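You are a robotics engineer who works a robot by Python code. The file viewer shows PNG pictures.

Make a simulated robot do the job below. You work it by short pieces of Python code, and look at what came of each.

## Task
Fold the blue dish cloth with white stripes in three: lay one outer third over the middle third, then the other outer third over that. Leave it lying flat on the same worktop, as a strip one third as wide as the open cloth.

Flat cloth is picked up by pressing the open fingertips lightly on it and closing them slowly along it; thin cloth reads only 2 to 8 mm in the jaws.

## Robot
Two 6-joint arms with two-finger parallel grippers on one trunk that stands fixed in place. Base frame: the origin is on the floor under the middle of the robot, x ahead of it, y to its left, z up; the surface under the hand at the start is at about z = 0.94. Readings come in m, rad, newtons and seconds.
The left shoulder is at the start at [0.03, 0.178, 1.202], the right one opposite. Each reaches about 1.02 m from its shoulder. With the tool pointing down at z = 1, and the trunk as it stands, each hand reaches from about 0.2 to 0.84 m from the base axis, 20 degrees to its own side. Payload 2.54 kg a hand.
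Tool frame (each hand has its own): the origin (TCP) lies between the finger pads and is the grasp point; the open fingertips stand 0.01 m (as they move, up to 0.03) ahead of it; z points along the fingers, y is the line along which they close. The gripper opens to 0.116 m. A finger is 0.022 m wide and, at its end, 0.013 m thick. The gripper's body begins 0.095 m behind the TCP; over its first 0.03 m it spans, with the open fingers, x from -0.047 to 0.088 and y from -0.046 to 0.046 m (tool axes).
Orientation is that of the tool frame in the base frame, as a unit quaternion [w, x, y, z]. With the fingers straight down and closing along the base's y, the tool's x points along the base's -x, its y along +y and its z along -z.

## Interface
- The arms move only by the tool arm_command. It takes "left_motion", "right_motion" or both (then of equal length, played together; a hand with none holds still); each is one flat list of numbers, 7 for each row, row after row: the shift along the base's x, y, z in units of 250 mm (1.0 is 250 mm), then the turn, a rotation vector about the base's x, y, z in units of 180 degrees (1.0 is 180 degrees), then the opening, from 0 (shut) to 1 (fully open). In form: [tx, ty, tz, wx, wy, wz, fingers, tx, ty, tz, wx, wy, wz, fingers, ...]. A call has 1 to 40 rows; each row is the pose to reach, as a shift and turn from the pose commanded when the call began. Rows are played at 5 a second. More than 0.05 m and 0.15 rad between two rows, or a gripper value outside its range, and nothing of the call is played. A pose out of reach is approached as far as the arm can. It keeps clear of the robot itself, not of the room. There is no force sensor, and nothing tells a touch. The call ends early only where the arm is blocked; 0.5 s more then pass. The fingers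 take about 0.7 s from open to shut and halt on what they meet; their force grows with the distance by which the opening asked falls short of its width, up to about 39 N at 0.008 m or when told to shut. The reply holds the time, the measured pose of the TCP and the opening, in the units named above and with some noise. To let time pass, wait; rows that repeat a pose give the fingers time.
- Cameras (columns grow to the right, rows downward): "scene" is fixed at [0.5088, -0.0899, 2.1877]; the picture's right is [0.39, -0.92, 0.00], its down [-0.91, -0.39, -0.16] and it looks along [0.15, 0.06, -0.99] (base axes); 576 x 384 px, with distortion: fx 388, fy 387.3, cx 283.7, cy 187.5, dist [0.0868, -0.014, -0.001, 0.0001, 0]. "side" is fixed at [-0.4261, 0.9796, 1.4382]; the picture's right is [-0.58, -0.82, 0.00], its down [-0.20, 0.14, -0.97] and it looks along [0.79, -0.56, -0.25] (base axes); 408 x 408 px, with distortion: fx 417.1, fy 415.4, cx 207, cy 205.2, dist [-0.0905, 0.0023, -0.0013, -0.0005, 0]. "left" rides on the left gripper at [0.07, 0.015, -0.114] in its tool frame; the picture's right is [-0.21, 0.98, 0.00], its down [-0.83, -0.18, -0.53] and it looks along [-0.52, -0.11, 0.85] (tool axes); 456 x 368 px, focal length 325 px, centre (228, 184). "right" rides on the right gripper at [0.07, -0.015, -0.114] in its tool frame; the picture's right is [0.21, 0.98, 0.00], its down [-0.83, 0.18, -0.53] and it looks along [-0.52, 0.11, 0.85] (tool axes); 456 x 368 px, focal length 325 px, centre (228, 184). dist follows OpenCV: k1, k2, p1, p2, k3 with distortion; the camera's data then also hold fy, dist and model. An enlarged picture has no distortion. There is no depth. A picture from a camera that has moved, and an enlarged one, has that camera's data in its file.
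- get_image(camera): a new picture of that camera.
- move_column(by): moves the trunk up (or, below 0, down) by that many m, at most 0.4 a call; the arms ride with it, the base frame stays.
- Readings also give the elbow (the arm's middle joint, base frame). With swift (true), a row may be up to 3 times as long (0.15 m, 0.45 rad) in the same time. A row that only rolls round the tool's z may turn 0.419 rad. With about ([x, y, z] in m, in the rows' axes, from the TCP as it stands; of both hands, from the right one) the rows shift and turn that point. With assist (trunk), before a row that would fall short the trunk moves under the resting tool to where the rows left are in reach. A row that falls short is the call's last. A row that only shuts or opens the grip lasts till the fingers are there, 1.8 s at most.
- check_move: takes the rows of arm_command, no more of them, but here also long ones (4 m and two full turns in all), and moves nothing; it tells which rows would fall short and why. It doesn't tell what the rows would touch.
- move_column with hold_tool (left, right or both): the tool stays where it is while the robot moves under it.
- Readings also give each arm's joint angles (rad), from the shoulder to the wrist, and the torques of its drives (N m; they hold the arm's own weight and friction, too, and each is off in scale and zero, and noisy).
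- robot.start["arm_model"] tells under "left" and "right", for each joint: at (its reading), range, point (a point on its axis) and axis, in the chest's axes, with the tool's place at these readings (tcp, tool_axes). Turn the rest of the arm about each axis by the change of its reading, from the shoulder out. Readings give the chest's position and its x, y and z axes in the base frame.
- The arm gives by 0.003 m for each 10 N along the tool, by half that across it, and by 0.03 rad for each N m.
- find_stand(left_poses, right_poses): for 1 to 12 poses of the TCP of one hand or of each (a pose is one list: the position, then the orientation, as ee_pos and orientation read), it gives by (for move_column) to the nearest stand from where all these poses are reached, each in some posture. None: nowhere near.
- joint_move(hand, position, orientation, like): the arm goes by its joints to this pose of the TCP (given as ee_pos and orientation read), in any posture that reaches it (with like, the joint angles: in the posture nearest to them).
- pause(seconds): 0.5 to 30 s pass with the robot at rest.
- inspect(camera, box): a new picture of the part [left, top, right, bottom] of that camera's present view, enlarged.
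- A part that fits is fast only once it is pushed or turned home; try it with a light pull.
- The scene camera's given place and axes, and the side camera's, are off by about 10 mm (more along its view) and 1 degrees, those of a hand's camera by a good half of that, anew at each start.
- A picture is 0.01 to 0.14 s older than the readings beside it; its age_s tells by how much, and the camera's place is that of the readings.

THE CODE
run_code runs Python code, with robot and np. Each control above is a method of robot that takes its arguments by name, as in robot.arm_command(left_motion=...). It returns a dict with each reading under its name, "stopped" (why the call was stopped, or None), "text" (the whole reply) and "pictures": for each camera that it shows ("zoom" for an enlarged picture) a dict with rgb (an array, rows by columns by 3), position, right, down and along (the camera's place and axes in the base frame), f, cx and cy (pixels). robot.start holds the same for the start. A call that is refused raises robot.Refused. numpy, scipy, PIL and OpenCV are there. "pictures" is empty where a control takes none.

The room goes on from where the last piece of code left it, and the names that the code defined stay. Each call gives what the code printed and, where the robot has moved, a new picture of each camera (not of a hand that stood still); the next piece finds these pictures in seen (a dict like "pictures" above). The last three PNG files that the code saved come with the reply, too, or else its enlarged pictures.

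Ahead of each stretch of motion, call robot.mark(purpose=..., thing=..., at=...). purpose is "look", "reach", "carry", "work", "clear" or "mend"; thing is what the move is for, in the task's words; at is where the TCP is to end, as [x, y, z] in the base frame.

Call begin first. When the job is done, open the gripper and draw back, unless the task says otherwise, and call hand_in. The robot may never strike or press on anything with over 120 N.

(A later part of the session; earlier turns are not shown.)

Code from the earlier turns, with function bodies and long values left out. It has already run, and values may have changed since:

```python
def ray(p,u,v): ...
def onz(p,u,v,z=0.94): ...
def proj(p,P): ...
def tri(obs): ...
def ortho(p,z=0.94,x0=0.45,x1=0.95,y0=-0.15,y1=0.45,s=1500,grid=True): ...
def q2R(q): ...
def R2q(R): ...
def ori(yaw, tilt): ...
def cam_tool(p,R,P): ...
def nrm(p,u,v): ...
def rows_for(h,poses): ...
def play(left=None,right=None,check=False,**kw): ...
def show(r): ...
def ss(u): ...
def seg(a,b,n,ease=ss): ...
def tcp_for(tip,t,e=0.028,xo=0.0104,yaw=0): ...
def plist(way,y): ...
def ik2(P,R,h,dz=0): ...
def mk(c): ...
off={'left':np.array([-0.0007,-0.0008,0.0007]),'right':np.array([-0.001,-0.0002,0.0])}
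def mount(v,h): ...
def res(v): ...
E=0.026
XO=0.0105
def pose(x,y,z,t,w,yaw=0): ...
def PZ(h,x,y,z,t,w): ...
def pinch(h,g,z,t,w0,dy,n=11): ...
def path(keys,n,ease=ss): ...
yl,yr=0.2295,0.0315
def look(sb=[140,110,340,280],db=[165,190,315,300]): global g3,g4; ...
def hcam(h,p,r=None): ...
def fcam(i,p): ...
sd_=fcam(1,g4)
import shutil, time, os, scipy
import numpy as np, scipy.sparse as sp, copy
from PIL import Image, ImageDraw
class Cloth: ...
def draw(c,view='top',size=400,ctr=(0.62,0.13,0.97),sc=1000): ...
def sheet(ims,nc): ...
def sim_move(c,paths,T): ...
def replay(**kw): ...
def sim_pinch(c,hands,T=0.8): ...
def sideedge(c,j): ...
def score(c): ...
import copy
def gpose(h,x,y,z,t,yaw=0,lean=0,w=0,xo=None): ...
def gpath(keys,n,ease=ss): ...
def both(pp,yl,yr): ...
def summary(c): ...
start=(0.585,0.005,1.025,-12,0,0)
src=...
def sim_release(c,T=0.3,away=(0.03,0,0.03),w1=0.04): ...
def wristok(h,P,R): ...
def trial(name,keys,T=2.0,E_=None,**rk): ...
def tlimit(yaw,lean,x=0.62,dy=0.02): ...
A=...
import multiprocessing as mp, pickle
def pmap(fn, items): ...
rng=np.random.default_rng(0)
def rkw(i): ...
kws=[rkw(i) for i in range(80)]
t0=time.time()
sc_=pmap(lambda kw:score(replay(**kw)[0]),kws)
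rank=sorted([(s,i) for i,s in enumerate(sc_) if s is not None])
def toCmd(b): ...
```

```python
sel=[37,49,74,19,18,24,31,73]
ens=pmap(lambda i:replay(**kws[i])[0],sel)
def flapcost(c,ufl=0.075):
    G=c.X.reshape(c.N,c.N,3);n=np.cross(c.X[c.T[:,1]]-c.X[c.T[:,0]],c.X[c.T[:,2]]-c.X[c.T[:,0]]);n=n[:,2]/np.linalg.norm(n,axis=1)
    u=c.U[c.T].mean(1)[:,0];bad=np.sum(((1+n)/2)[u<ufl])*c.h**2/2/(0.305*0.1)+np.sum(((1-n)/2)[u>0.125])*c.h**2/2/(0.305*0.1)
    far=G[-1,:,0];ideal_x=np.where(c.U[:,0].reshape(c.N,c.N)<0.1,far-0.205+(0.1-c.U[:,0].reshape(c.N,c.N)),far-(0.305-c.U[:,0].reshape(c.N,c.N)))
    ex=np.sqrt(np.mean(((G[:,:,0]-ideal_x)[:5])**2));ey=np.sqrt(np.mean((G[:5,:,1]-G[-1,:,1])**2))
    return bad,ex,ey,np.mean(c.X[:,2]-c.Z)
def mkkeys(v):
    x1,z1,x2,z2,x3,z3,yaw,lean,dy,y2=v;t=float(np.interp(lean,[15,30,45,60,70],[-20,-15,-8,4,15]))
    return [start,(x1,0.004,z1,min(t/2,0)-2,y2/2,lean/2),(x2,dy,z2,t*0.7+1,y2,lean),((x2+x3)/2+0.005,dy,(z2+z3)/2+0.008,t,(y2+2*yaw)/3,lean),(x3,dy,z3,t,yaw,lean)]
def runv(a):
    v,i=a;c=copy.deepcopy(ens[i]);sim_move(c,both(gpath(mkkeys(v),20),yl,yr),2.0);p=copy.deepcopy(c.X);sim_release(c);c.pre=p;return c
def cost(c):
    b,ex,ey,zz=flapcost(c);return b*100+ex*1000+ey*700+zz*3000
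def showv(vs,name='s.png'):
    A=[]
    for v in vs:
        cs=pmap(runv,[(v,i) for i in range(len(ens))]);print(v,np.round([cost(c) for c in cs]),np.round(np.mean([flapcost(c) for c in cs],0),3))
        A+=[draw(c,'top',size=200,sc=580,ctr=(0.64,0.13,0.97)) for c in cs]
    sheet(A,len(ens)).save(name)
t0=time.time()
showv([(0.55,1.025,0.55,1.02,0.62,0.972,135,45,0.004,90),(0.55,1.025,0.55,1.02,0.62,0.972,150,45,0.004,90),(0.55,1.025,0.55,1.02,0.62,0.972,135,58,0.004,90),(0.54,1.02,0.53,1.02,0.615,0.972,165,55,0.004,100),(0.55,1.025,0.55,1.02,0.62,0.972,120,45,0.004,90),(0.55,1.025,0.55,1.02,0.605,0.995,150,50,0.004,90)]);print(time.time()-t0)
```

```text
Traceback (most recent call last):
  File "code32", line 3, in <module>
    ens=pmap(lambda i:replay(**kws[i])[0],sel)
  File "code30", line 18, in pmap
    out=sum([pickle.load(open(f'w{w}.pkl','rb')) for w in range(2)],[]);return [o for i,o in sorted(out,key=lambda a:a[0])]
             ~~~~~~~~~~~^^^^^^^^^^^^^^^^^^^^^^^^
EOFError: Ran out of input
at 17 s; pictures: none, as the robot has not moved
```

```python
def undict(d):
    c=Cloth.__new__(Cloth);c.__dict__.update(d);return c
def cmap(fn,items): return [undict(d) if d is not None else None for d in pmap(lambda a:fn(a).__dict__,items)]
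sel=[37,49,74,19,18,24,31,73]
ens=cmap(lambda i:replay(**kws[i])[0],sel)
def flapcost(c,ufl=0.075):
    G=c.X.reshape(c.N,c.N,3);n=np.cross(c.X[c.T[:,1]]-c.X[c.T[:,0]],c.X[c.T[:,2]]-c.X[c.T[:,0]]);n=n[:,2]/np.linalg.norm(n,axis=1)
    u=c.U[c.T].mean(1)[:,0];bad=np.sum(((1+n)/2)[u<ufl])*c.h**2/2/(0.305*0.1)+np.sum(((1-n)/2)[u>0.125])*c.h**2/2/(0.305*0.1)
    far=G[-1,:,0];UU=c.U[:,0].reshape(c.N,c.N);ideal_x=np.where(UU<0.1,far-0.205+(0.1-UU),far-(0.305-UU))
    ex=np.sqrt(np.mean(((G[:,:,0]-ideal_x)[:5])**2));ey=np.sqrt(np.mean((G[:5,:,1]-G[-1,:,1])**2))
    return bad,ex,ey,np.mean(c.X[:,2]-c.Z)
def mkkeys(v):
    x1,z1,x2,z2,x3,z3,yaw,lean,dy,y2=v;t=float(np.interp(lean,[15,30,45,60,70],[-20,-15,-8,4,15]))
    return [start,(x1,0.004,z1,min(t/2,0)-2,y2/2,lean/2),(x2,dy,z2,t*0.7+1,y2,lean),((x2+x3)/2+0.005,dy,(z2+z3)/2+0.008,t,(y2+2*yaw)/3,lean),(x3,dy,z3,t,yaw,lean)]
def runv(a):
    v,i=a;c=copy.deepcopy(ens[i]);sim_move(c,both(gpath(mkkeys(v),20),yl,yr),2.0);p=copy.deepcopy(c.X);sim_release(c);c.pre=p;return c
def cost(c):
    b,ex,ey,zz=flapcost(c);return b*100+ex*1000+ey*700+zz*3000
def showv(vs,name='s.png'):
    A=[]
    for v in vs:
        cs=cmap(runv,[(v,i) for i in range(len(ens))]);print(v,np.round([cost(c) for c in cs]),np.round(np.mean([flapcost(c) for c in cs],0),3))
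        A+=[draw(c,'top',size=200,sc=580,ctr=(0.64,0.13,0.97)) for c in cs]
    sheet(A,len(ens)).save(name)
t0=time.time()
showv([(0.55,1.025,0.55,1.02,0.62,0.972,135,45,0.004,90),(0.55,1.025,0.55,1.02,0.62,0.972,150,45,0.004,90),(0.55,1.025,0.55,1.02,0.62,0.972,135,58,0.004,90),(0.54,1.02,0.53,1.02,0.615,0.972,165,55,0.004,100),(0.55,1.025,0.55,1.02,0.62,0.972,120,45,0.004,90),(0.55,1.025,0.55,1.02,0.605,0.995,150,50,0.004,90)]);print(time.time()-t0)
```

```text
(0.55, 1.025, 0.55, 1.02, 0.62, 0.972, 135, 45, 0.004, 90) [ 48.  62. 108.  95.  70.  54.  68. 123.] [0.266 0.033 0.019 0.002]
(0.55, 1.025, 0.55, 1.02, 0.62, 0.972, 150, 45, 0.004, 90) [ 45.  61. 114.  97.  75.  45.  75. 117.] [0.264 0.033 0.018 0.002]
(0.55, 1.025, 0.55, 1.02, 0.62, 0.972, 135, 58, 0.004, 90) [ 49.  52. 121. 102.  73.  36.  51. 129.] [0.235 0.034 0.017 0.002]
(0.54, 1.02, 0.53, 1.02, 0.615, 0.972, 165, 55, 0.004, 100) [42. 59. 68. 64. 49. 18. 58. 81.] [0.173 0.017 0.019 0.002]
(0.55, 1.025, 0.55, 1.02, 0.62, 0.972, 120, 45, 0.004, 90) [ 29.  59. 113.  95.  66.  50.  63. 130.] [0.25  0.034 0.016 0.002]
(0.55, 1.025, 0.55, 1.02, 0.605, 0.995, 150, 50, 0.004, 90) [ 25.  53.  84.  96.  78.  45.  86. 115.] [0.261 0.028 0.018 0.002]
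59.547523498535156
at 17 s; pictures: s.png
```

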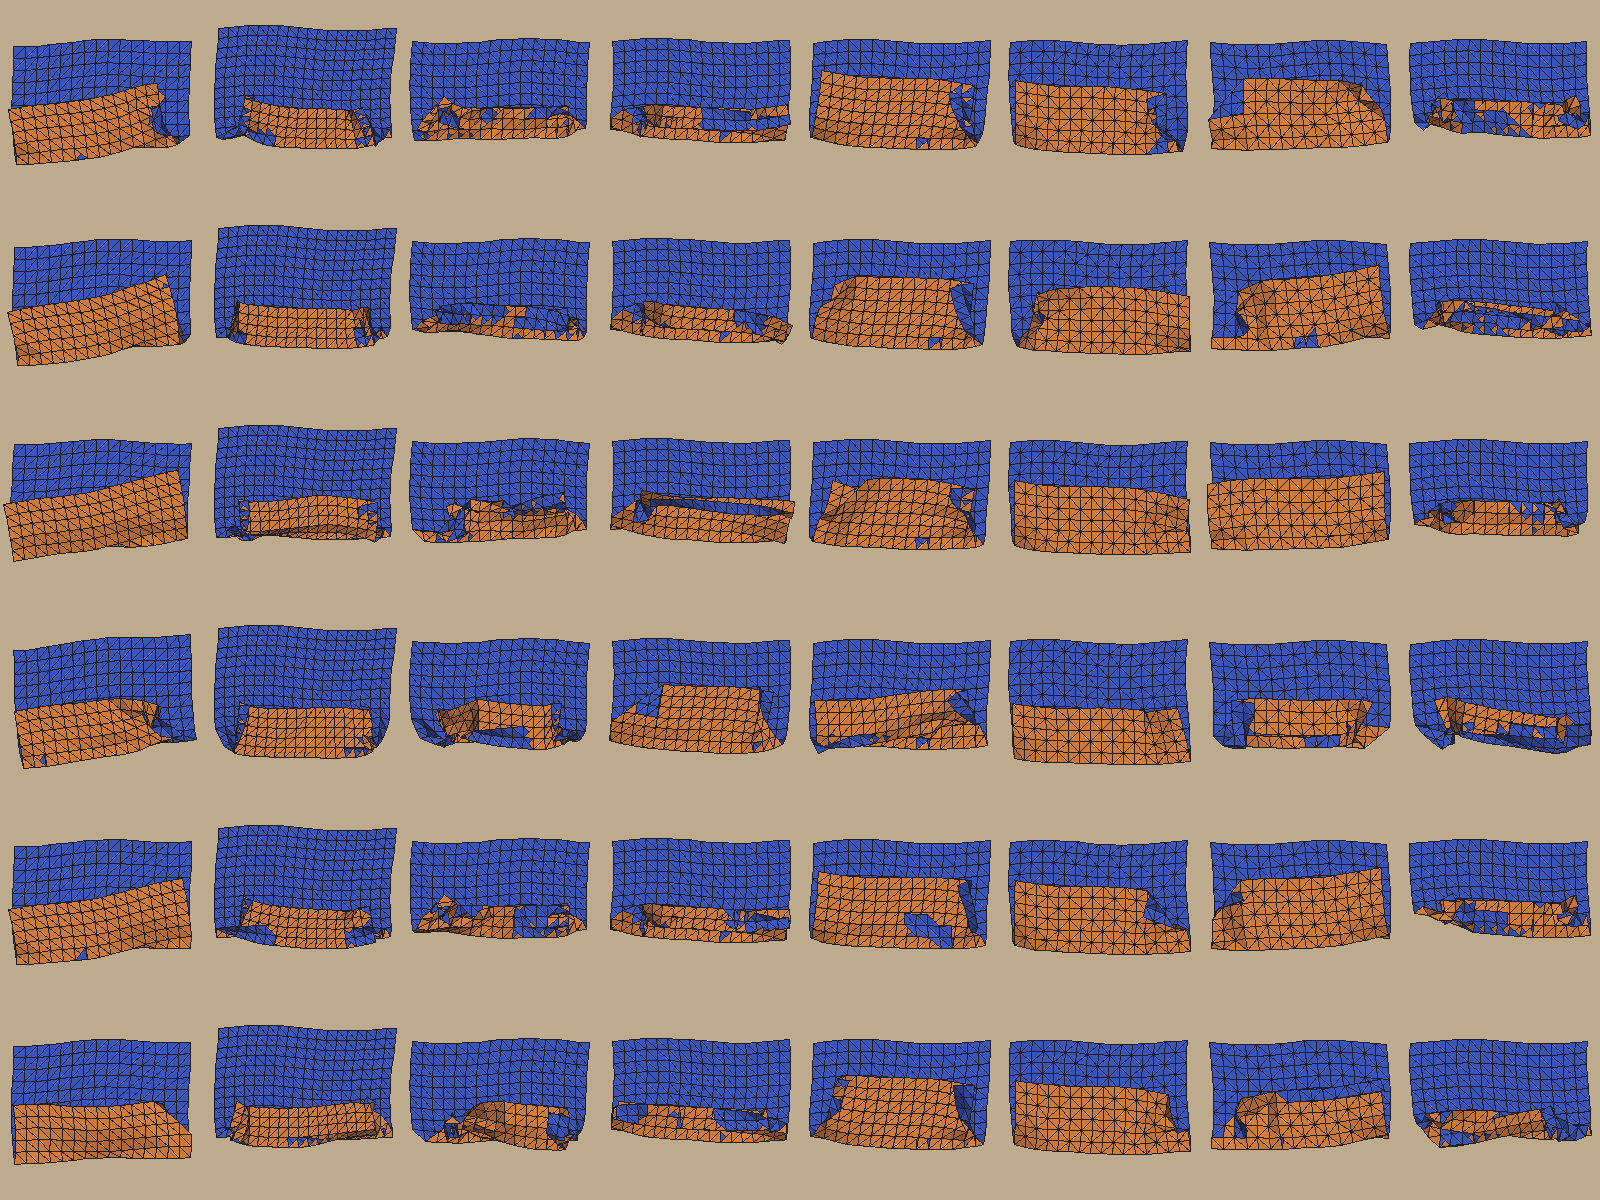

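```python
def scratch(a):
    (name,d,s,w0,t0,yaw,t1,xe,ze,zt),i=a
    # d: depth of pinch centre from edge, s: from side; yaw 0 parallel, +-90 perpendicular
    kw=dict(kws[sel[i]]);kw['x0']=0.55;c=Cloth(**kw);G=c.X.reshape(c.N,c.N,3);hands=[];ends=[]
    xo=XO if (yaw==0 and t0!=0) else 0
    for h,cor,sg in (('left',G[0,-1],1),('right',G[0,0],-1)):
        y=cor[1]-sg*s;x=np.interp(y,G[0,:,1],G[0,:,0])+d
        mv=(w0/2-0.004)*np.array([np.sin(np.radians(yaw)),-sg*np.cos(np.radians(yaw))])
        hands.append((gpose(h,x,y,0.942,t0,yaw,0,w0,xo),gpose(h,x+mv[0],y+mv[1],0.942,t0,yaw,0,0,xo)));ends.append((h,x+mv[0],y+mv[1]))
    sim_pinch(c,hands);x0=np.mean([e[1] for e in ends]);xf=G[-1,:,0].mean()-0.205
    paths=[]
    for h,x,y in ends:
        keys=[(x,0,0.942,t0,yaw,0),(x+0.012,0,0.942+zt*0.55,t0+(t1-t0)*0.2,yaw,0),(xf-0.01,0,0.942+zt,t0+(t1-t0)*0.55,yaw,0),(xf+xe*0.65,0,0.942+(zt+ze)/2+0.008,t0+(t1-t0)*0.9,yaw,0),(xf+xe,0,0.942+ze,t1,yaw,0)]
        paths.append([gpose(h,p[0],y,p[2],p[3],yaw,0,0,xo) for p in gpath(keys,20)])
    sim_move(c,paths,2.0);c.pre=c.X.copy();sim_release(c);return c
def shows(vs,name='s.png'):
    A=[]
    for v in vs:
        cs=cmap(scratch,[(v,i) for i in range(len(sel))]);ok=[c for c in cs if c is not None]
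        print(v,np.round([cost(c) for c in ok]),np.round(np.mean([flapcost(c) for c in ok],0),3))
        A+=[draw(c,'top',size=200,sc=580,ctr=(0.74,0.13,0.97)) if c is not None else Image.new('RGB',(200,200)) for c in cs]
    sheet(A,len(sel)).save(name)
t0=time.time()
shows([('par100',0.004,0.03,0.04,0,0,-100,0.075,0.03,0.08),('par45',0.002,0.03,0.04,0,0,-45,0.085,0.015,0.08),
 ('perp55',0.026,0.012,0.036,0,90,-55,0.065,0.012,0.065),('perp24',0.026,0.012,0.036,0,90,-24,0.065,0.012,0.065),
 ('diag55',0.022,0.022,0.036,0,45,-55,0.07,0.012,0.07),('diag24',0.022,0.022,0.036,0,45,-24,0.07,0.012,0.07),('parq100',0.004,0.07,0.04,0,0,-100,0.075,0.03,0.08)]);print(time.time()-t0)
```

```text
('par100', 0.004, 0.03, 0.04, 0, 0, -100, 0.075, 0.03, 0.08) [39. 20. 70. 27. 11. 16. 25. 28.] [0.06  0.015 0.008 0.001]
('par45', 0.002, 0.03, 0.04, 0, 0, -45, 0.085, 0.015, 0.08) [49. 54. 56. 43. 31. 30. 20. 36.] [0.076 0.021 0.01  0.002]
('perp55', 0.026, 0.012, 0.036, 0, 90, -55, 0.065, 0.012, 0.065) [12. 39. 43. 46. 43. 13. 43. 45.] [0.149 0.015 0.003 0.001]
('perp24', 0.026, 0.012, 0.036, 0, 90, -24, 0.065, 0.012, 0.065) [45. 60. 42. 42. 43. 45. 44. 46.] [0.204 0.019 0.003 0.001]
('diag55', 0.022, 0.022, 0.036, 0, 45, -55, 0.07, 0.012, 0.07) [15. 63. 47. 35. 48. 31. 18. 51.] [0.125 0.016 0.007 0.002]
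('diag24', 0.022, 0.022, 0.036, 0, 45, -24, 0.07, 0.012, 0.07) [20. 66. 76. 83. 80. 74. 80. 62.] [0.308 0.027 0.006 0.002]
('parq100', 0.004, 0.07, 0.04, 0, 0, -100, 0.075, 0.03, 0.08) [ 52.  66.  39.  91.  35. 103.  79.  83.] [0.198 0.021 0.027 0.003]
89.97272038459778
at 17 s; pictures: s.png
```

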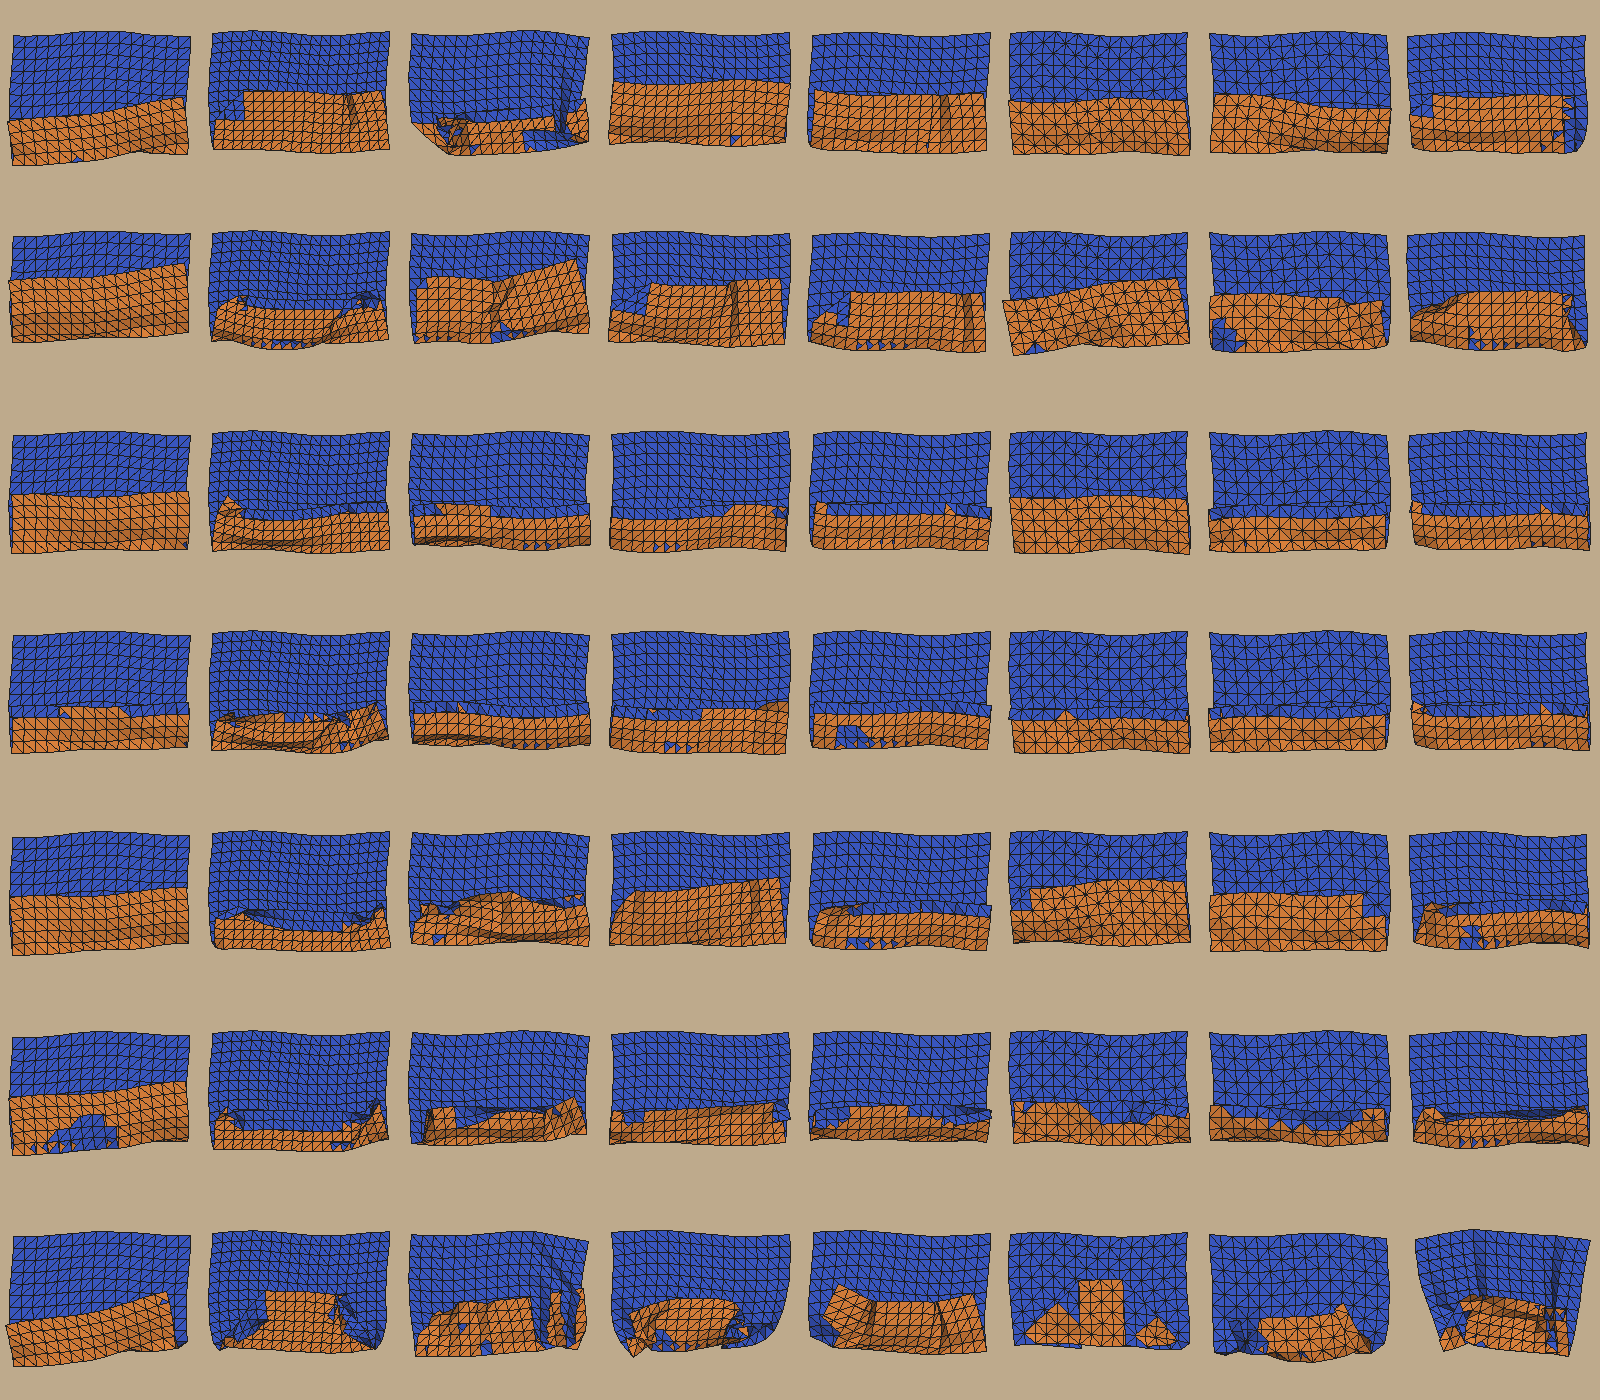

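```python
src2=src.replace("damp=2.0,seed=0):","damp=2.0,seed=0,ang=0):").replace("        T=[]\n","""        from scipy.interpolate import CubicSpline as CS
        g=np.linspace(0,1,7);a=s.U[:,0]/size;b=s.U[:,1]/size
        near=CS(g,np.array([0.542,0.5467,0.55,0.5507,0.5533,0.5487,0.542])+0.002)(b);far=CS(g,np.array([0.8495,0.8507,0.853,0.859,0.8567,0.8527,0.851])-0.002)(b)
        lf=CS(g,np.array([0.2847,0.278,0.2767,0.276,0.272,0.273,0.277])-0.002)(a);rt=CS(g,np.array([-0.0227,-0.0233,-0.028,-0.033,-0.032,-0.029,-0.0287])+0.003)(a)
        X[:,0]=near*(1-a)+far*a+(x0-0.545);X[:,1]=rt*(1-b)+lf*b
        T=[]
""").replace("        s.Q=sp.csr_matrix(Q*9.81*ell**3/(h*h))\n","""        s.Q=sp.csr_matrix(Q*9.81*ell**3/(h*h));s.ang=ang
        H=np.array([(a,b,o[0],o[1]) for (a,b),o in ed.items() if len(o)==2]);s.H=H
        s.kb=9.81*ell**3/(h*h)*np.sum((X[H[:,1]]-X[H[:,0]])**2,1)/(h*h)
        s.Hs=sp.csr_matrix((np.ones(H.size),(H.T.ravel(),np.arange(H.size))),shape=(n,H.size));s.th=np.zeros(len(H))
""").replace("A=-(s.Dt@(d*f[:,None]))-s.Q@(X+0.01*V)-s.damp*V;","""if s.ang:
                if it%3==0: Fb=s.bend(X+0.0008*V)
            else: Fb=-(s.Q@X)
            A=-(s.Dt@(d*f[:,None]))+Fb-s.Q@(0.01*V)-s.damp*V;""").replace("    def bary(s","""    def bend(s,X):
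        H=s.H;x3,x4,x1,x2=X[H[:,0]],X[H[:,1]],X[H[:,2]],X[H[:,3]]
        def cr(a,b): return a[:,[1,2,0]]*b[:,[2,0,1]]-a[:,[2,0,1]]*b[:,[1,2,0]]
        def dot(a,b): return np.einsum('ij,ij->i',a,b)
        E=x4-x3;L=np.sqrt(dot(E,E));a13,a14,a23,a24=x1-x3,x1-x4,x2-x3,x2-x4
        N1=cr(a13,a14);N2=cr(a24,a23);th=np.arctan2(dot(cr(N1,N2),E)/L,dot(N1,N2));th=th+2*np.pi*np.round((s.th-th)/(2*np.pi));s.th=th
        g=s.kb*th;N1=N1*(g/(dot(N1,N1)+1e-9))[:,None];N2=N2*(g/(dot(N2,N2)+1e-9))[:,None]
        u3=(dot(a14,E)/L)[:,None]*N1+(dot(a24,E)/L)[:,None]*N2;u4=-(dot(a13,E)/L)[:,None]*N1-(dot(a23,E)/L)[:,None]*N2
        return s.Hs@np.concatenate([u3,u4,L[:,None]*N1,L[:,None]*N2])
    def bary(s""")
exec(src2)
c=Cloth(ang=1,ell=0.012);Xp=c.X.copy();Xp[:,2]+=0.001*np.sin(c.U[:,0]*60)*np.cos(c.U[:,1]*40);fa=c.bend(Xp);fq=-(c.Q@(Xp-c.X));print('bend law agreement',np.sum(fa[:,2]*fq[:,2])/np.sum(fq[:,2]**2))
stripes={0.248:[(283,345),(277,380),(272,410),(285,440),(303,455),(305,472)],0.197:[(350,332),(343,370),(338,415),(350,433),(370,440),(374,452)],0.146:[(415,314),(410,360),(402,405),(415,418),(434,425),(437,437)],
 0.095:[(480,292),(473,335),(458,375),(475,395),(496,415)],0.044:[(502,335),(525,365),(548,385),(555,403)],0.305:[(275,340),(240,357),(208,380),(203,400),(215,440),(230,488)],0.0:[(555,305),(580,345),(605,385)]}
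sdA=dict(sd_)
def chaikin(p,n=2):
    for _ in range(n): p=np.r_[p[:1],np.stack([0.75*p[:-1]+0.25*p[1:],0.25*p[:-1]+0.75*p[1:]],1).reshape(-1,p.shape[1]),p[-1:]]
    return p
def lines(c): return {v:proj(sdA,chaikin(np.array([c.bary(i*c.h,min(v,0.3049))@c.X for i in range(c.N)]),3))*2 for v in stripes}
def score2(c):
    ln=lines(c);d=[np.min(np.linalg.norm(ln[v][:int(len(ln[v])*0.55)]-p,axis=1)) for v in stripes for p in stripes[v]]
    return np.sqrt(np.mean(np.square(d)))*1.35/2/sdA['f']*1000
def rkw(i):
    ang=int(i%2)
    return dict(N=int(rng.choice([14,15,16,17,19])),ell=float(np.round(rng.uniform(0.006,0.018) if ang else rng.uniform(0.009,0.028),4)),k=float(np.round(10**rng.uniform(4.6,5.8),-3)),kd=float(rng.choice([1,1,0.2,0.05])),mu=float(np.round(rng.uniform(0.3,0.9),2)),diag=int(rng.integers(3)),seed=int(i),x0=float(np.round(0.545+rng.uniform(0,0.005),4)),ang=ang)
kws=[rkw(i//2+ (i//2)*0) for i in range(56)]
t0=time.time();cs=cmap(lambda kw:replay(**kw)[0],kws);print(time.time()-t0)
pool=[(score(c),score2(c),kw,c) for c,kw in zip(cs,kws) if c is not None and np.isfinite(c.X).all()]
pool.sort(key=lambda a:a[0]+a[1])
for a in pool[:14]: print(round(a[0],1),round(a[1],1),a[2])
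```

```text
bend law agreement 0.984659818818725
88.06916451454163
8.7 4.0 {'N': 16, 'ell': 0.0146, 'k': 195000.0, 'kd': 1.0, 'mu': 0.31, 'diag': 0, 'seed': 14, 'x0': 0.5472, 'ang': 0}
8.2 4.7 {'N': 16, 'ell': 0.0098, 'k': 465000.0, 'kd': 0.2, 'mu': 0.3, 'diag': 0, 'seed': 21, 'x0': 0.5486, 'ang': 1}
8.5 4.5 {'N': 19, 'ell': 0.0142, 'k': 532000.0, 'kd': 1.0, 'mu': 0.41, 'diag': 0, 'seed': 24, 'x0': 0.5462, 'ang': 0}
7.7 6.0 {'N': 15, 'ell': 0.015, 'k': 253000.0, 'kd': 0.2, 'mu': 0.38, 'diag': 1, 'seed': 23, 'x0': 0.5483, 'ang': 1}
7.4 6.3 {'N': 14, 'ell': 0.0246, 'k': 120000.0, 'kd': 1.0, 'mu': 0.47, 'diag': 0, 'seed': 10, 'x0': 0.5468, 'ang': 0}
9.3 5.4 {'N': 19, 'ell': 0.0175, 'k': 211000.0, 'kd': 1.0, 'mu': 0.8, 'diag': 1, 'seed': 13, 'x0': 0.5483, 'ang': 1}
8.5 6.2 {'N': 19, 'ell': 0.0167, 'k': 142000.0, 'kd': 1.0, 'mu': 0.75, 'diag': 2, 'seed': 21, 'x0': 0.5485, 'ang': 1}
8.3 6.4 {'N': 15, 'ell': 0.0206, 'k': 215000.0, 'kd': 0.2, 'mu': 0.53, 'diag': 1, 'seed': 12, 'x0': 0.5499, 'ang': 0}
9.7 5.1 {'N': 16, 'ell': 0.0153, 'k': 395000.0, 'kd': 0.2, 'mu': 0.39, 'diag': 0, 'seed': 15, 'x0': 0.546, 'ang': 1}
7.8 8.0 {'N': 14, 'ell': 0.0117, 'k': 57000.0, 'kd': 1.0, 'mu': 0.53, 'diag': 1, 'seed': 27, 'x0': 0.5462, 'ang': 1}
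9.6 6.3 {'N': 17, 'ell': 0.0104, 'k': 182000.0, 'kd': 1.0, 'mu': 0.42, 'diag': 1, 'seed': 10, 'x0': 0.5489, 'ang': 0}
11.1 4.9 {'N': 19, 'ell': 0.0215, 'k': 266000.0, 'kd': 0.2, 'mu': 0.65, 'diag': 1, 'seed': 22, 'x0': 0.5483, 'ang': 0}
8.7 7.5 {'N': 16, 'ell': 0.0171, 'k': 409000.0, 'kd': 0.2, 'mu': 0.83, 'diag': 0, 'seed': 12, 'x0': 0.5497, 'ang': 0}
11.4 4.8 {'N': 17, 'ell': 0.012, 'k': 284000.0, 'kd': 1.0, 'mu': 0.81, 'diag': 0, 'seed': 8, 'x0': 0.5468, 'ang': 0}
at 17 s; pictures: none, as the robot has not moved
```

```python
top=[pool[i] for i in (0,1,2,3,4,5,8,10)];ens=[a[3] for a in top];ensk=[a[2] for a in top]
def runk(a):
    (keys,T,rk),i=a;c=copy.deepcopy(ens[i]);sim_move(c,both(gpath([start]+keys,24),yl,yr),T);p=c.X.copy();sim_release(c,**rk);c.pre=p;return c
def showk(vs,name='s.png',first=False,pre=False):
    A=[draw(c,'side',size=200,sc=620,ctr=(0.6,0.13,0.97)) for c in ens] if first else []
    for v in vs:
        cs=cmap(runk,[(v,i) for i in range(len(ens))]);print(np.round([cost(c) for c in cs]),np.round(np.mean([flapcost(c) for c in cs],0),3))
        if pre:
            for c in cs:
                d=copy.copy(c);d.X=c.pre;A.append(draw(d,'side',size=200,sc=620,ctr=(0.6,0.13,0.97)))
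        A+=[draw(c,'top',size=200,sc=580,ctr=(0.64,0.13,0.97)) for c in cs]
    sheet(A,len(ens)).save(name)
t0=time.time()
showk([([(0.61,0.005,0.995,-20,0,0),(0.625,0.005,0.962,-23,0,0)],1.2,{}),
 ([(0.53,0.005,1.015,-22,0,0),(0.56,0.005,0.99,-24,0,0),(0.60,0.005,0.965,-24,0,0),(0.63,0.005,0.955,-24,0,0)],2.0,{}),
 ([(0.53,0.004,1.02,-5,45,25),(0.52,0.004,1.015,-2,100,52),(0.58,0.004,1.0,-3,135,52),(0.615,0.004,0.972,-3,145,52)],2.2,{}),
 ([(0.53,0.004,1.02,-5,40,25),(0.52,0.004,1.015,-2,80,45),(0.58,0.004,1.0,-8,110,45),(0.62,0.004,0.968,-8,115,45)],2.2,{}),
 ([(0.53,0.004,1.02,-12,30,15),(0.52,0.004,1.015,-15,50,30),(0.58,0.004,0.99,-15,60,30),(0.625,0.004,0.962,-15,65,30)],2.2,{})],first=True);print(time.time()-t0)
```

```text
[ 90.  93.  90. 100.  60.  46.  87.  83.] [0.326 0.037 0.011 0.001]
[ 59.  99.  69.  43.  24.  14.  30. 101.] [0.161 0.025 0.012 0.002]
[71. 72. 55. 36. 26. 38. 37. 69.] [0.117 0.026 0.014 0.001]
[34. 64. 48. 52. 25. 35. 49. 40.] [0.091 0.02  0.014 0.001]
[98. 49. 78. 56. 24. 17. 98. 79.] [0.245 0.025 0.013 0.001]
71.99766302108765
at 17 s; pictures: s.png
```

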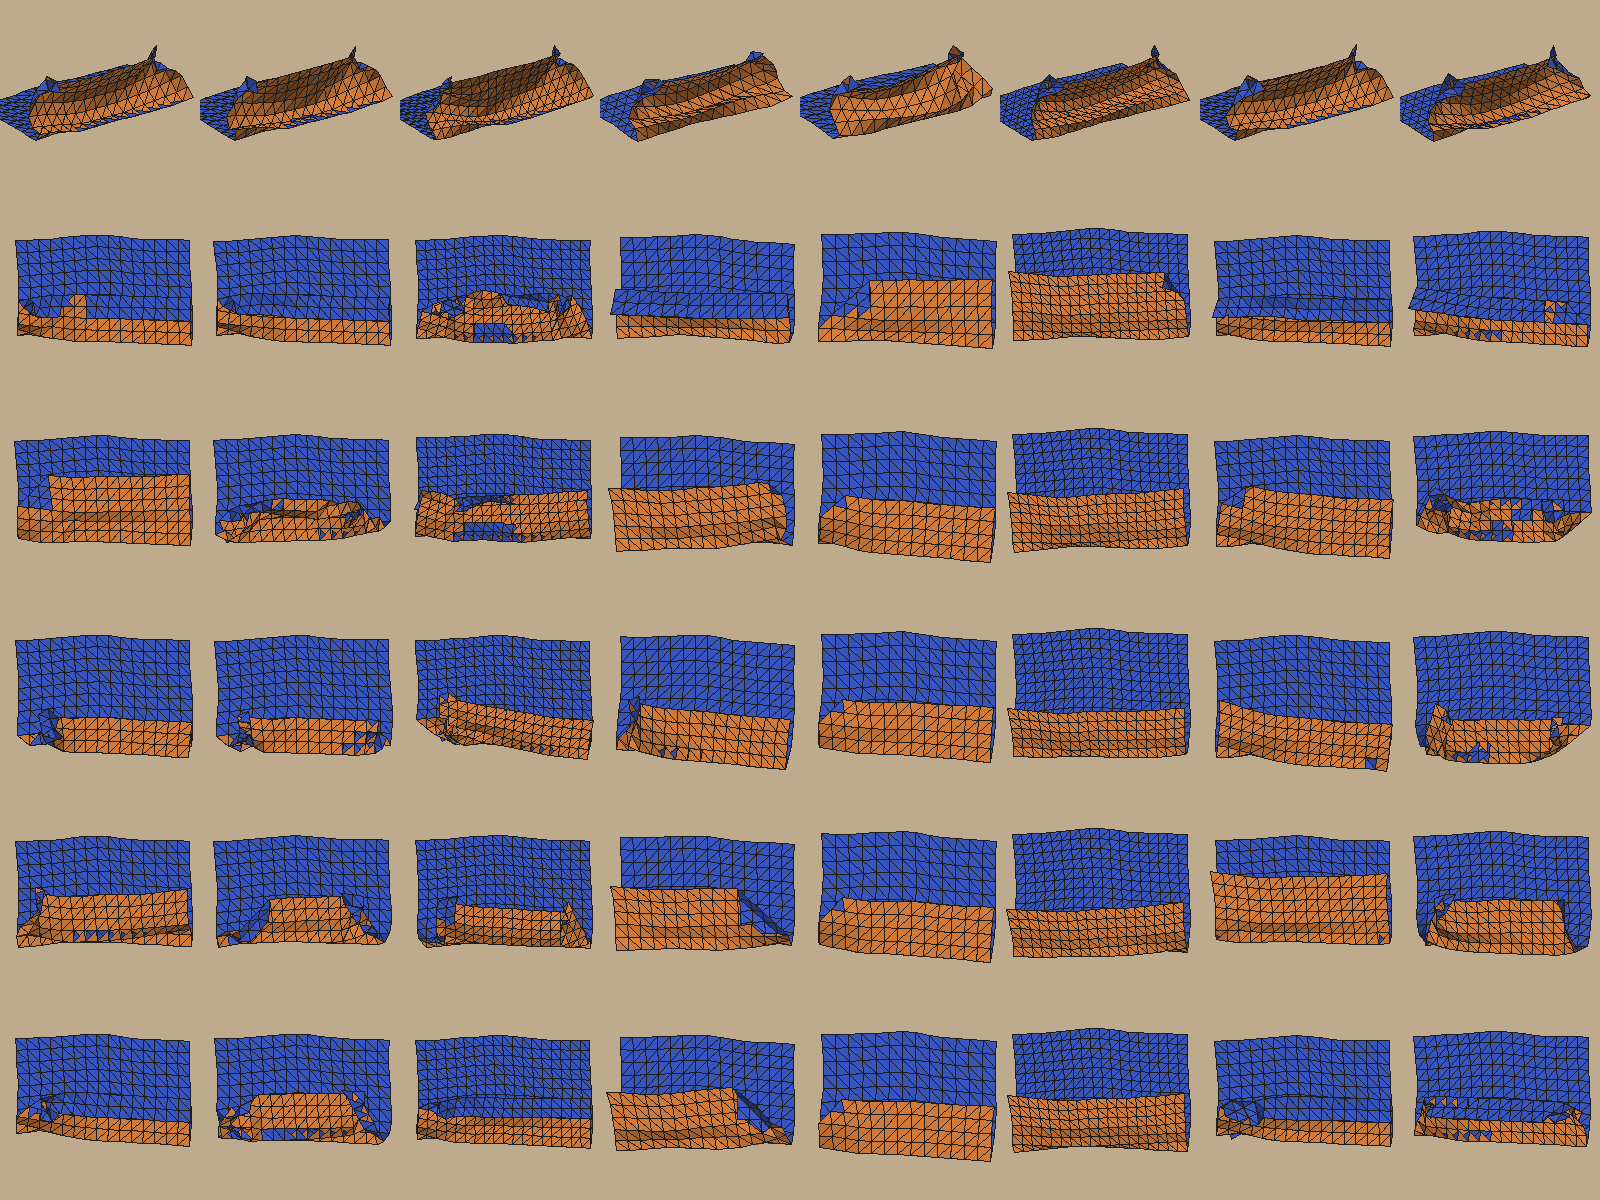

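```python
keys=[start,(0.55,0.004,1.024,-8,35,25),(0.535,0.003,1.02,-4,70,42),(0.54,0.003,1.018,-4,95,47)]
b=toCmd(both(gpath(keys,19),yl,yr));c_=play(*b,check=True);print(c_)
if c_.startswith('every'):
    robot.mark(purpose='work',thing='blue dish cloth: fold the near third over the middle',at=[float(v) for v in b[0][-1][0]])
    r=play(*b);look(db=[165,200,305,290])
```

```text
every row is in reach
t 21.5 stopped None chest [0.0043, 0.0008, 1.1018]
left pos [0.5395, 0.2575, 1.0284] err mm [-1.  -1.9  1. ] rot err [-0.003  0.003  0.003] open 0.0025 
   tq [0.35, -24.18, -0.4, -10.21, 1.24, 0.61, -0.13] q [0.463, 0.641, 0.0, 2.183, 0.75, 1.948, 1.377]
right pos [0.539, 0.0021, 1.0276] err mm [-1.8 -0.5 -0.5] rot err [ 0.001 -0.001  0.003] open 0.0025 
   tq [-0.93, -18.69, -0.2, -9.89, 1.31, 0.03, 0.06] q [0.0, 0.504, 0.0, 2.285, 0.822, 1.62, 1.703]
at 22 s; pictures: scene, right, left, side, o1.png, o2.png
```

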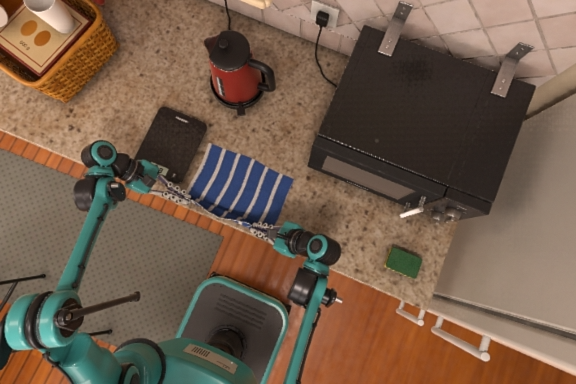

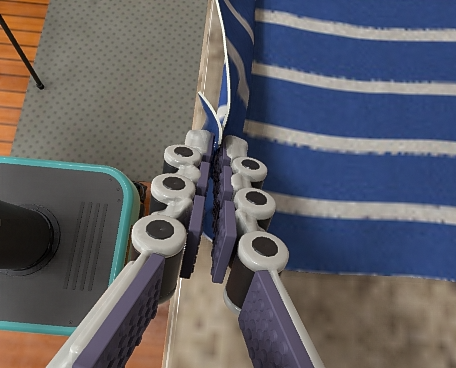

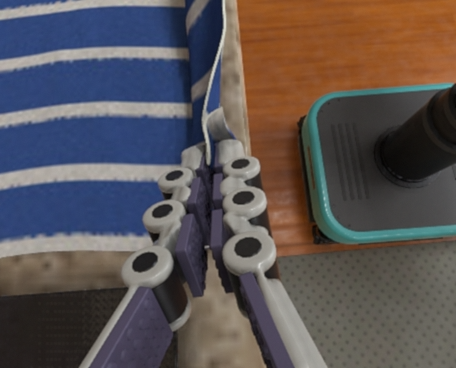

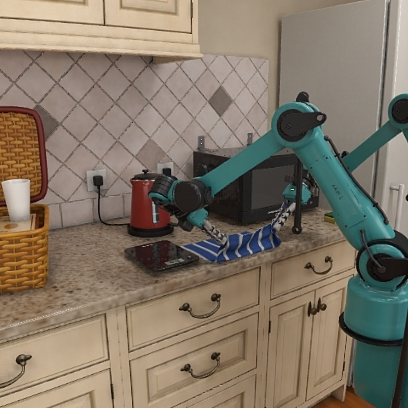

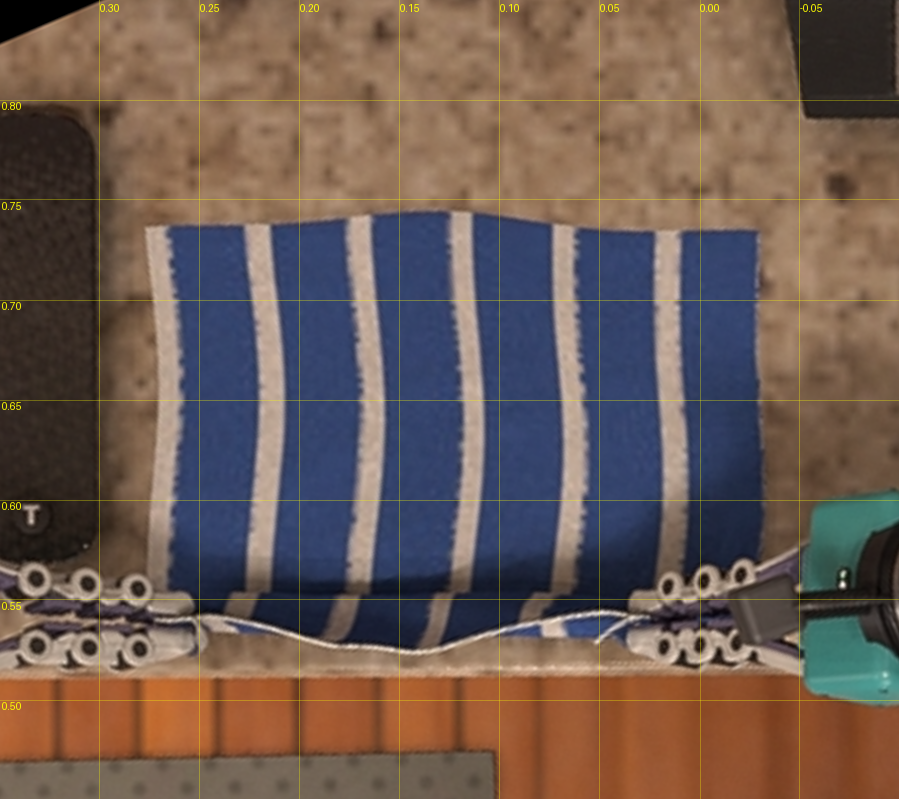

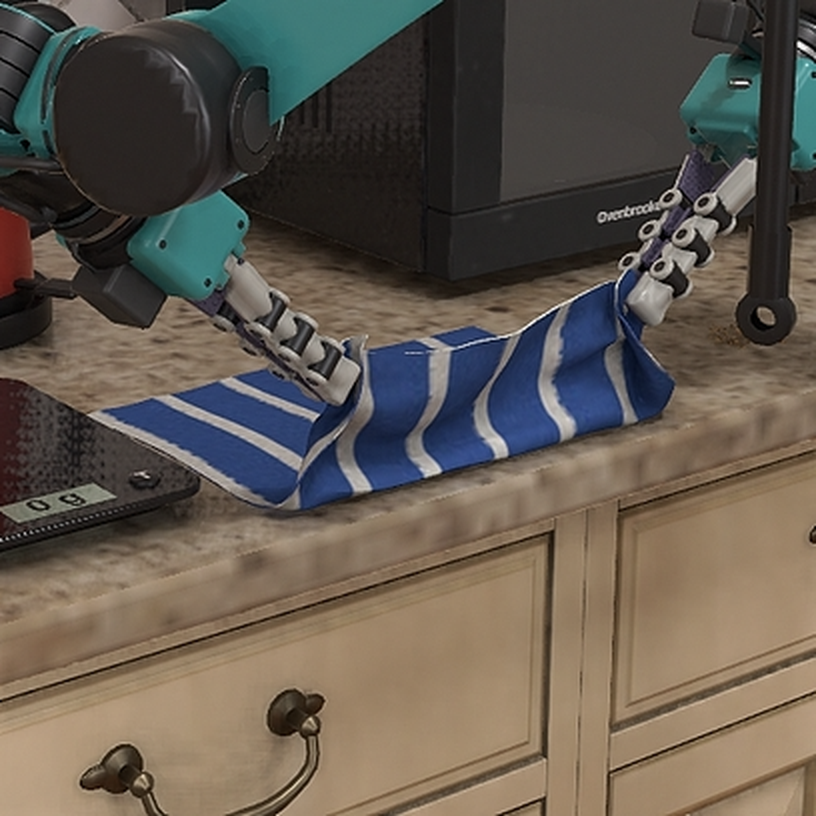

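```python
def adv(a):
    c,keys,T=a;c=copy.deepcopy(c);sim_move(c,both(gpath(keys,24),yl,yr),T);return c
ens0=ens;ens=cmap(adv,[(c,keys,2.0) for c in ens0]);start=keys[-1]
t0=time.time()
showk([([(0.58,0.007,1.005,-6,115,47),(0.622,0.007,0.970,-6,125,47)],1.2,{}),
 ([(0.58,0.007,1.005,-6,125,47),(0.622,0.007,0.970,-6,145,47)],1.2,{}),
 ([(0.575,0.007,1.008,-6,120,47),(0.60,0.007,0.992,-6,135,47)],1.0,{}),
 ([(0.58,0.011,1.005,-6,115,47),(0.625,0.012,0.965,-6,125,47)],1.2,dict(away=(0.03,0.04,0.01))),
 ([(0.58,0.007,1.005,0,115,55),(0.622,0.008,0.975,3,135,58)],1.2,dict(away=(0.02,0.04,0.02)))],first=True);print(time.time()-t0)
k1=robot.inspect(camera='left',box=[150,0,310,200])
k2=robot.inspect(camera='right',box=[140,0,300,200])
```

```text
[27. 41. 56. 30. 18. 35. 49. 44.] [0.064 0.021 0.011 0.001]
[30. 66. 54. 46. 18. 36. 53. 38.] [0.068 0.024 0.012 0.001]
[ 74.  88.  92.  72.  25.  45. 104.  76.] [0.222 0.028 0.023 0.002]
[41. 46. 65. 33. 18. 32. 50. 65.] [0.094 0.021 0.013 0.001]
[43. 64. 47. 30. 25. 35. 50. 61.] [0.084 0.022 0.013 0.002]
46.59270262718201
at 22 s; pictures: s.png
```

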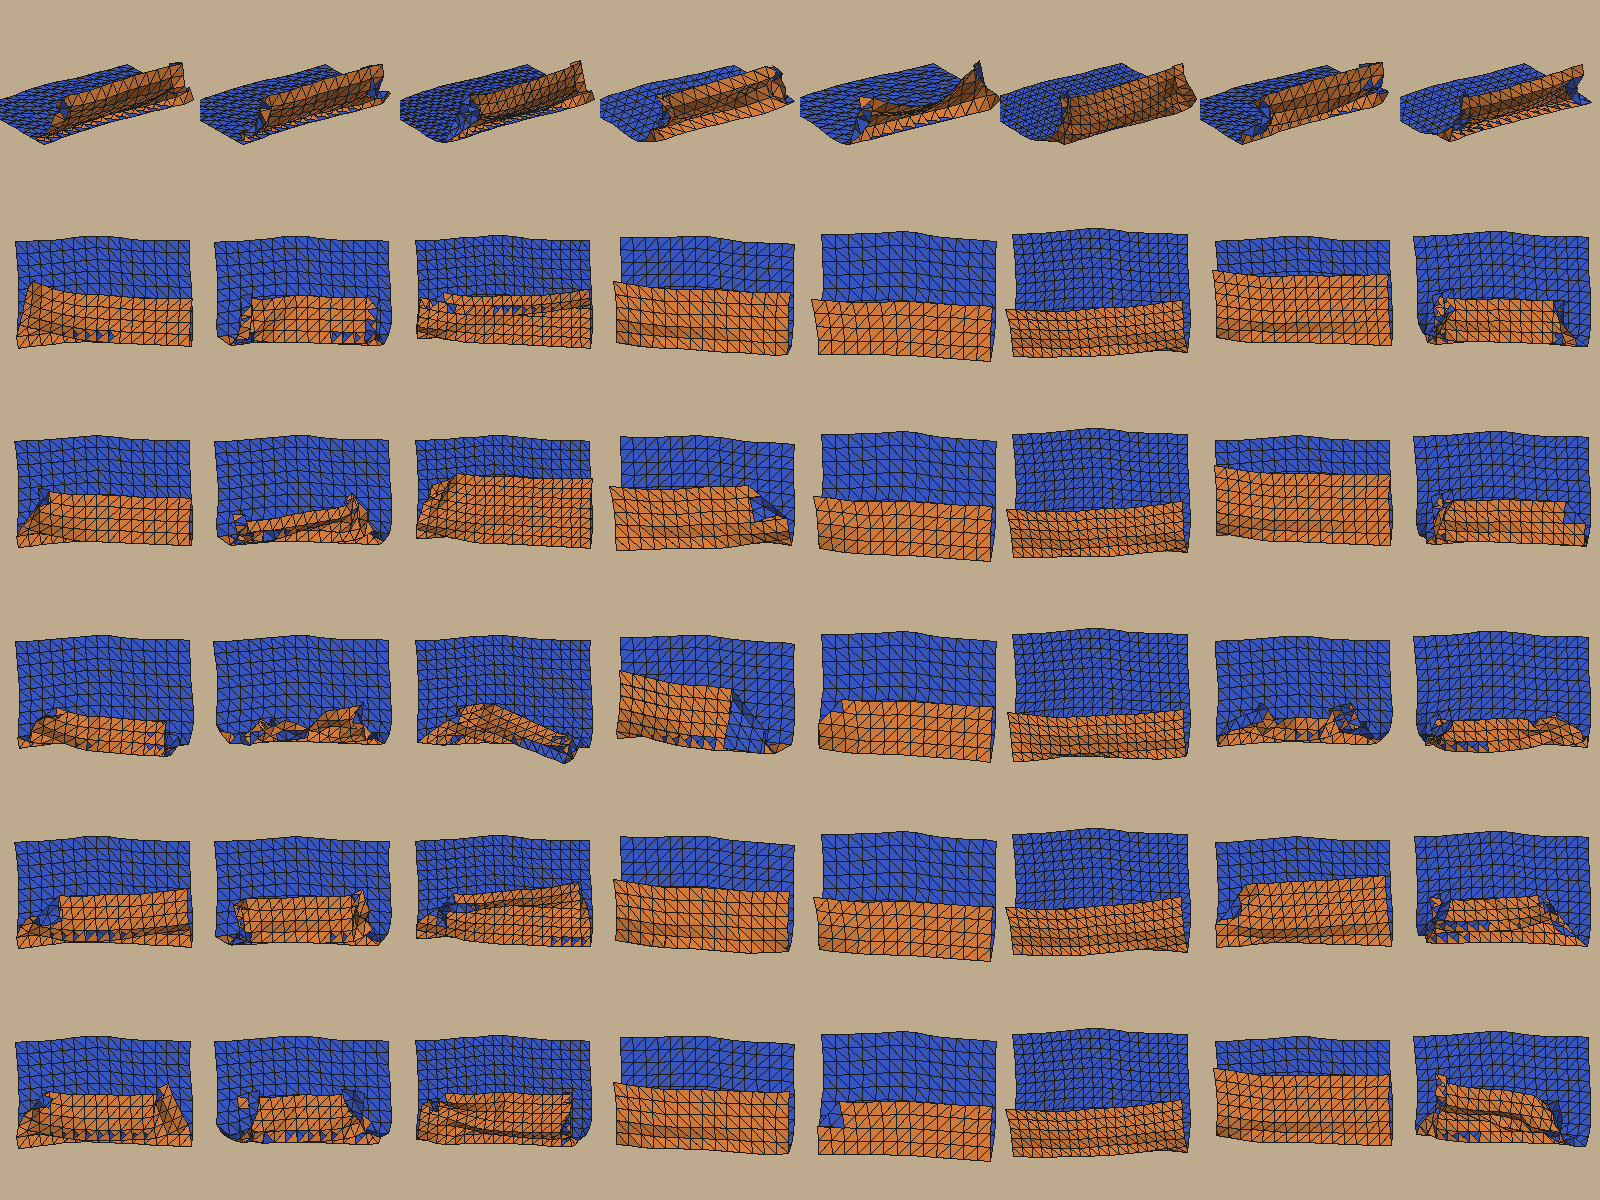

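```python
def handpts(w):
    e=E if w<0.07 else 0.007;p=[]
    for s in (-1,1):
        for x in (-0.011,0.011):
            p+=[(x,s*w/2,e),(x,s*(w/2+0.013),e)]
        for x in (-0.015,0.015):
            for z in (e-0.025,e-0.08): p+=[(x,s*(w/2+0.028),z)]
        p+=[(-0.047,s*0.046,-0.095),(0.047,s*0.046,-0.095),(-0.09,s*0.03,-0.11),(-0.09,s*0.03,-0.16),(0.09,s*0.035,-0.095),(0.09,s*0.035,-0.135)]
    return np.array(p)
def lowest(ps):
    z=[(P+R.apply(handpts(w)))[:,2] for P,R,w in ps];return round(float(np.min(z)),4),int(np.argmin(z[-1]))
keys2=[start,(0.578,0.007,1.005,-5,117,47),(0.616,0.007,0.972,-5,130,47)]
bb=both(gpath(keys2,10),yl,yr);b=toCmd(bb);c_=play(*b,check=True);print(c_,lowest(bb[0]),lowest(bb[1]),lowest([(bb[0][-1][0],bb[0][-1][1],0.03)]))
if c_.startswith('every'):
    robot.mark(purpose='work',thing='blue dish cloth: lay the near third on the middle',at=[float(v) for v in b[0][-1][0]])
    r=play(*b);look(db=[165,200,305,290])
```

```text
every row is in reach (0.9542, 1) (0.9542, 15) (0.9462, 1)
t 24.0 stopped None chest [0.0048, 0.0009, 1.1018]
left pos [0.6108, 0.2587, 0.9841] err mm [-0.2 -3.1  0.4] rot err [-0.001 -0.     0.003] open 0.0025 
   tq [0.75, -27.84, -0.37, -10.44, 0.91, 0.37, -0.15] q [0.417, 0.869, 0.0, 2.142, 0.761, 1.925, 2.033]
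right pos [0.6093, 0.0008, 0.9853] err mm [-2.   0.6  0.9] rot err [-0.001  0.002 -0.   ] open 0.0025 
   tq [-0.81, -22.87, -0.6, -10.6, 0.97, -0.07, 0.09] q [0.0, 0.74, 0.0, 2.262, 0.822, 1.628, 2.332]
at 24 s; pictures: scene, right, left, side, o1.png, o2.png
```

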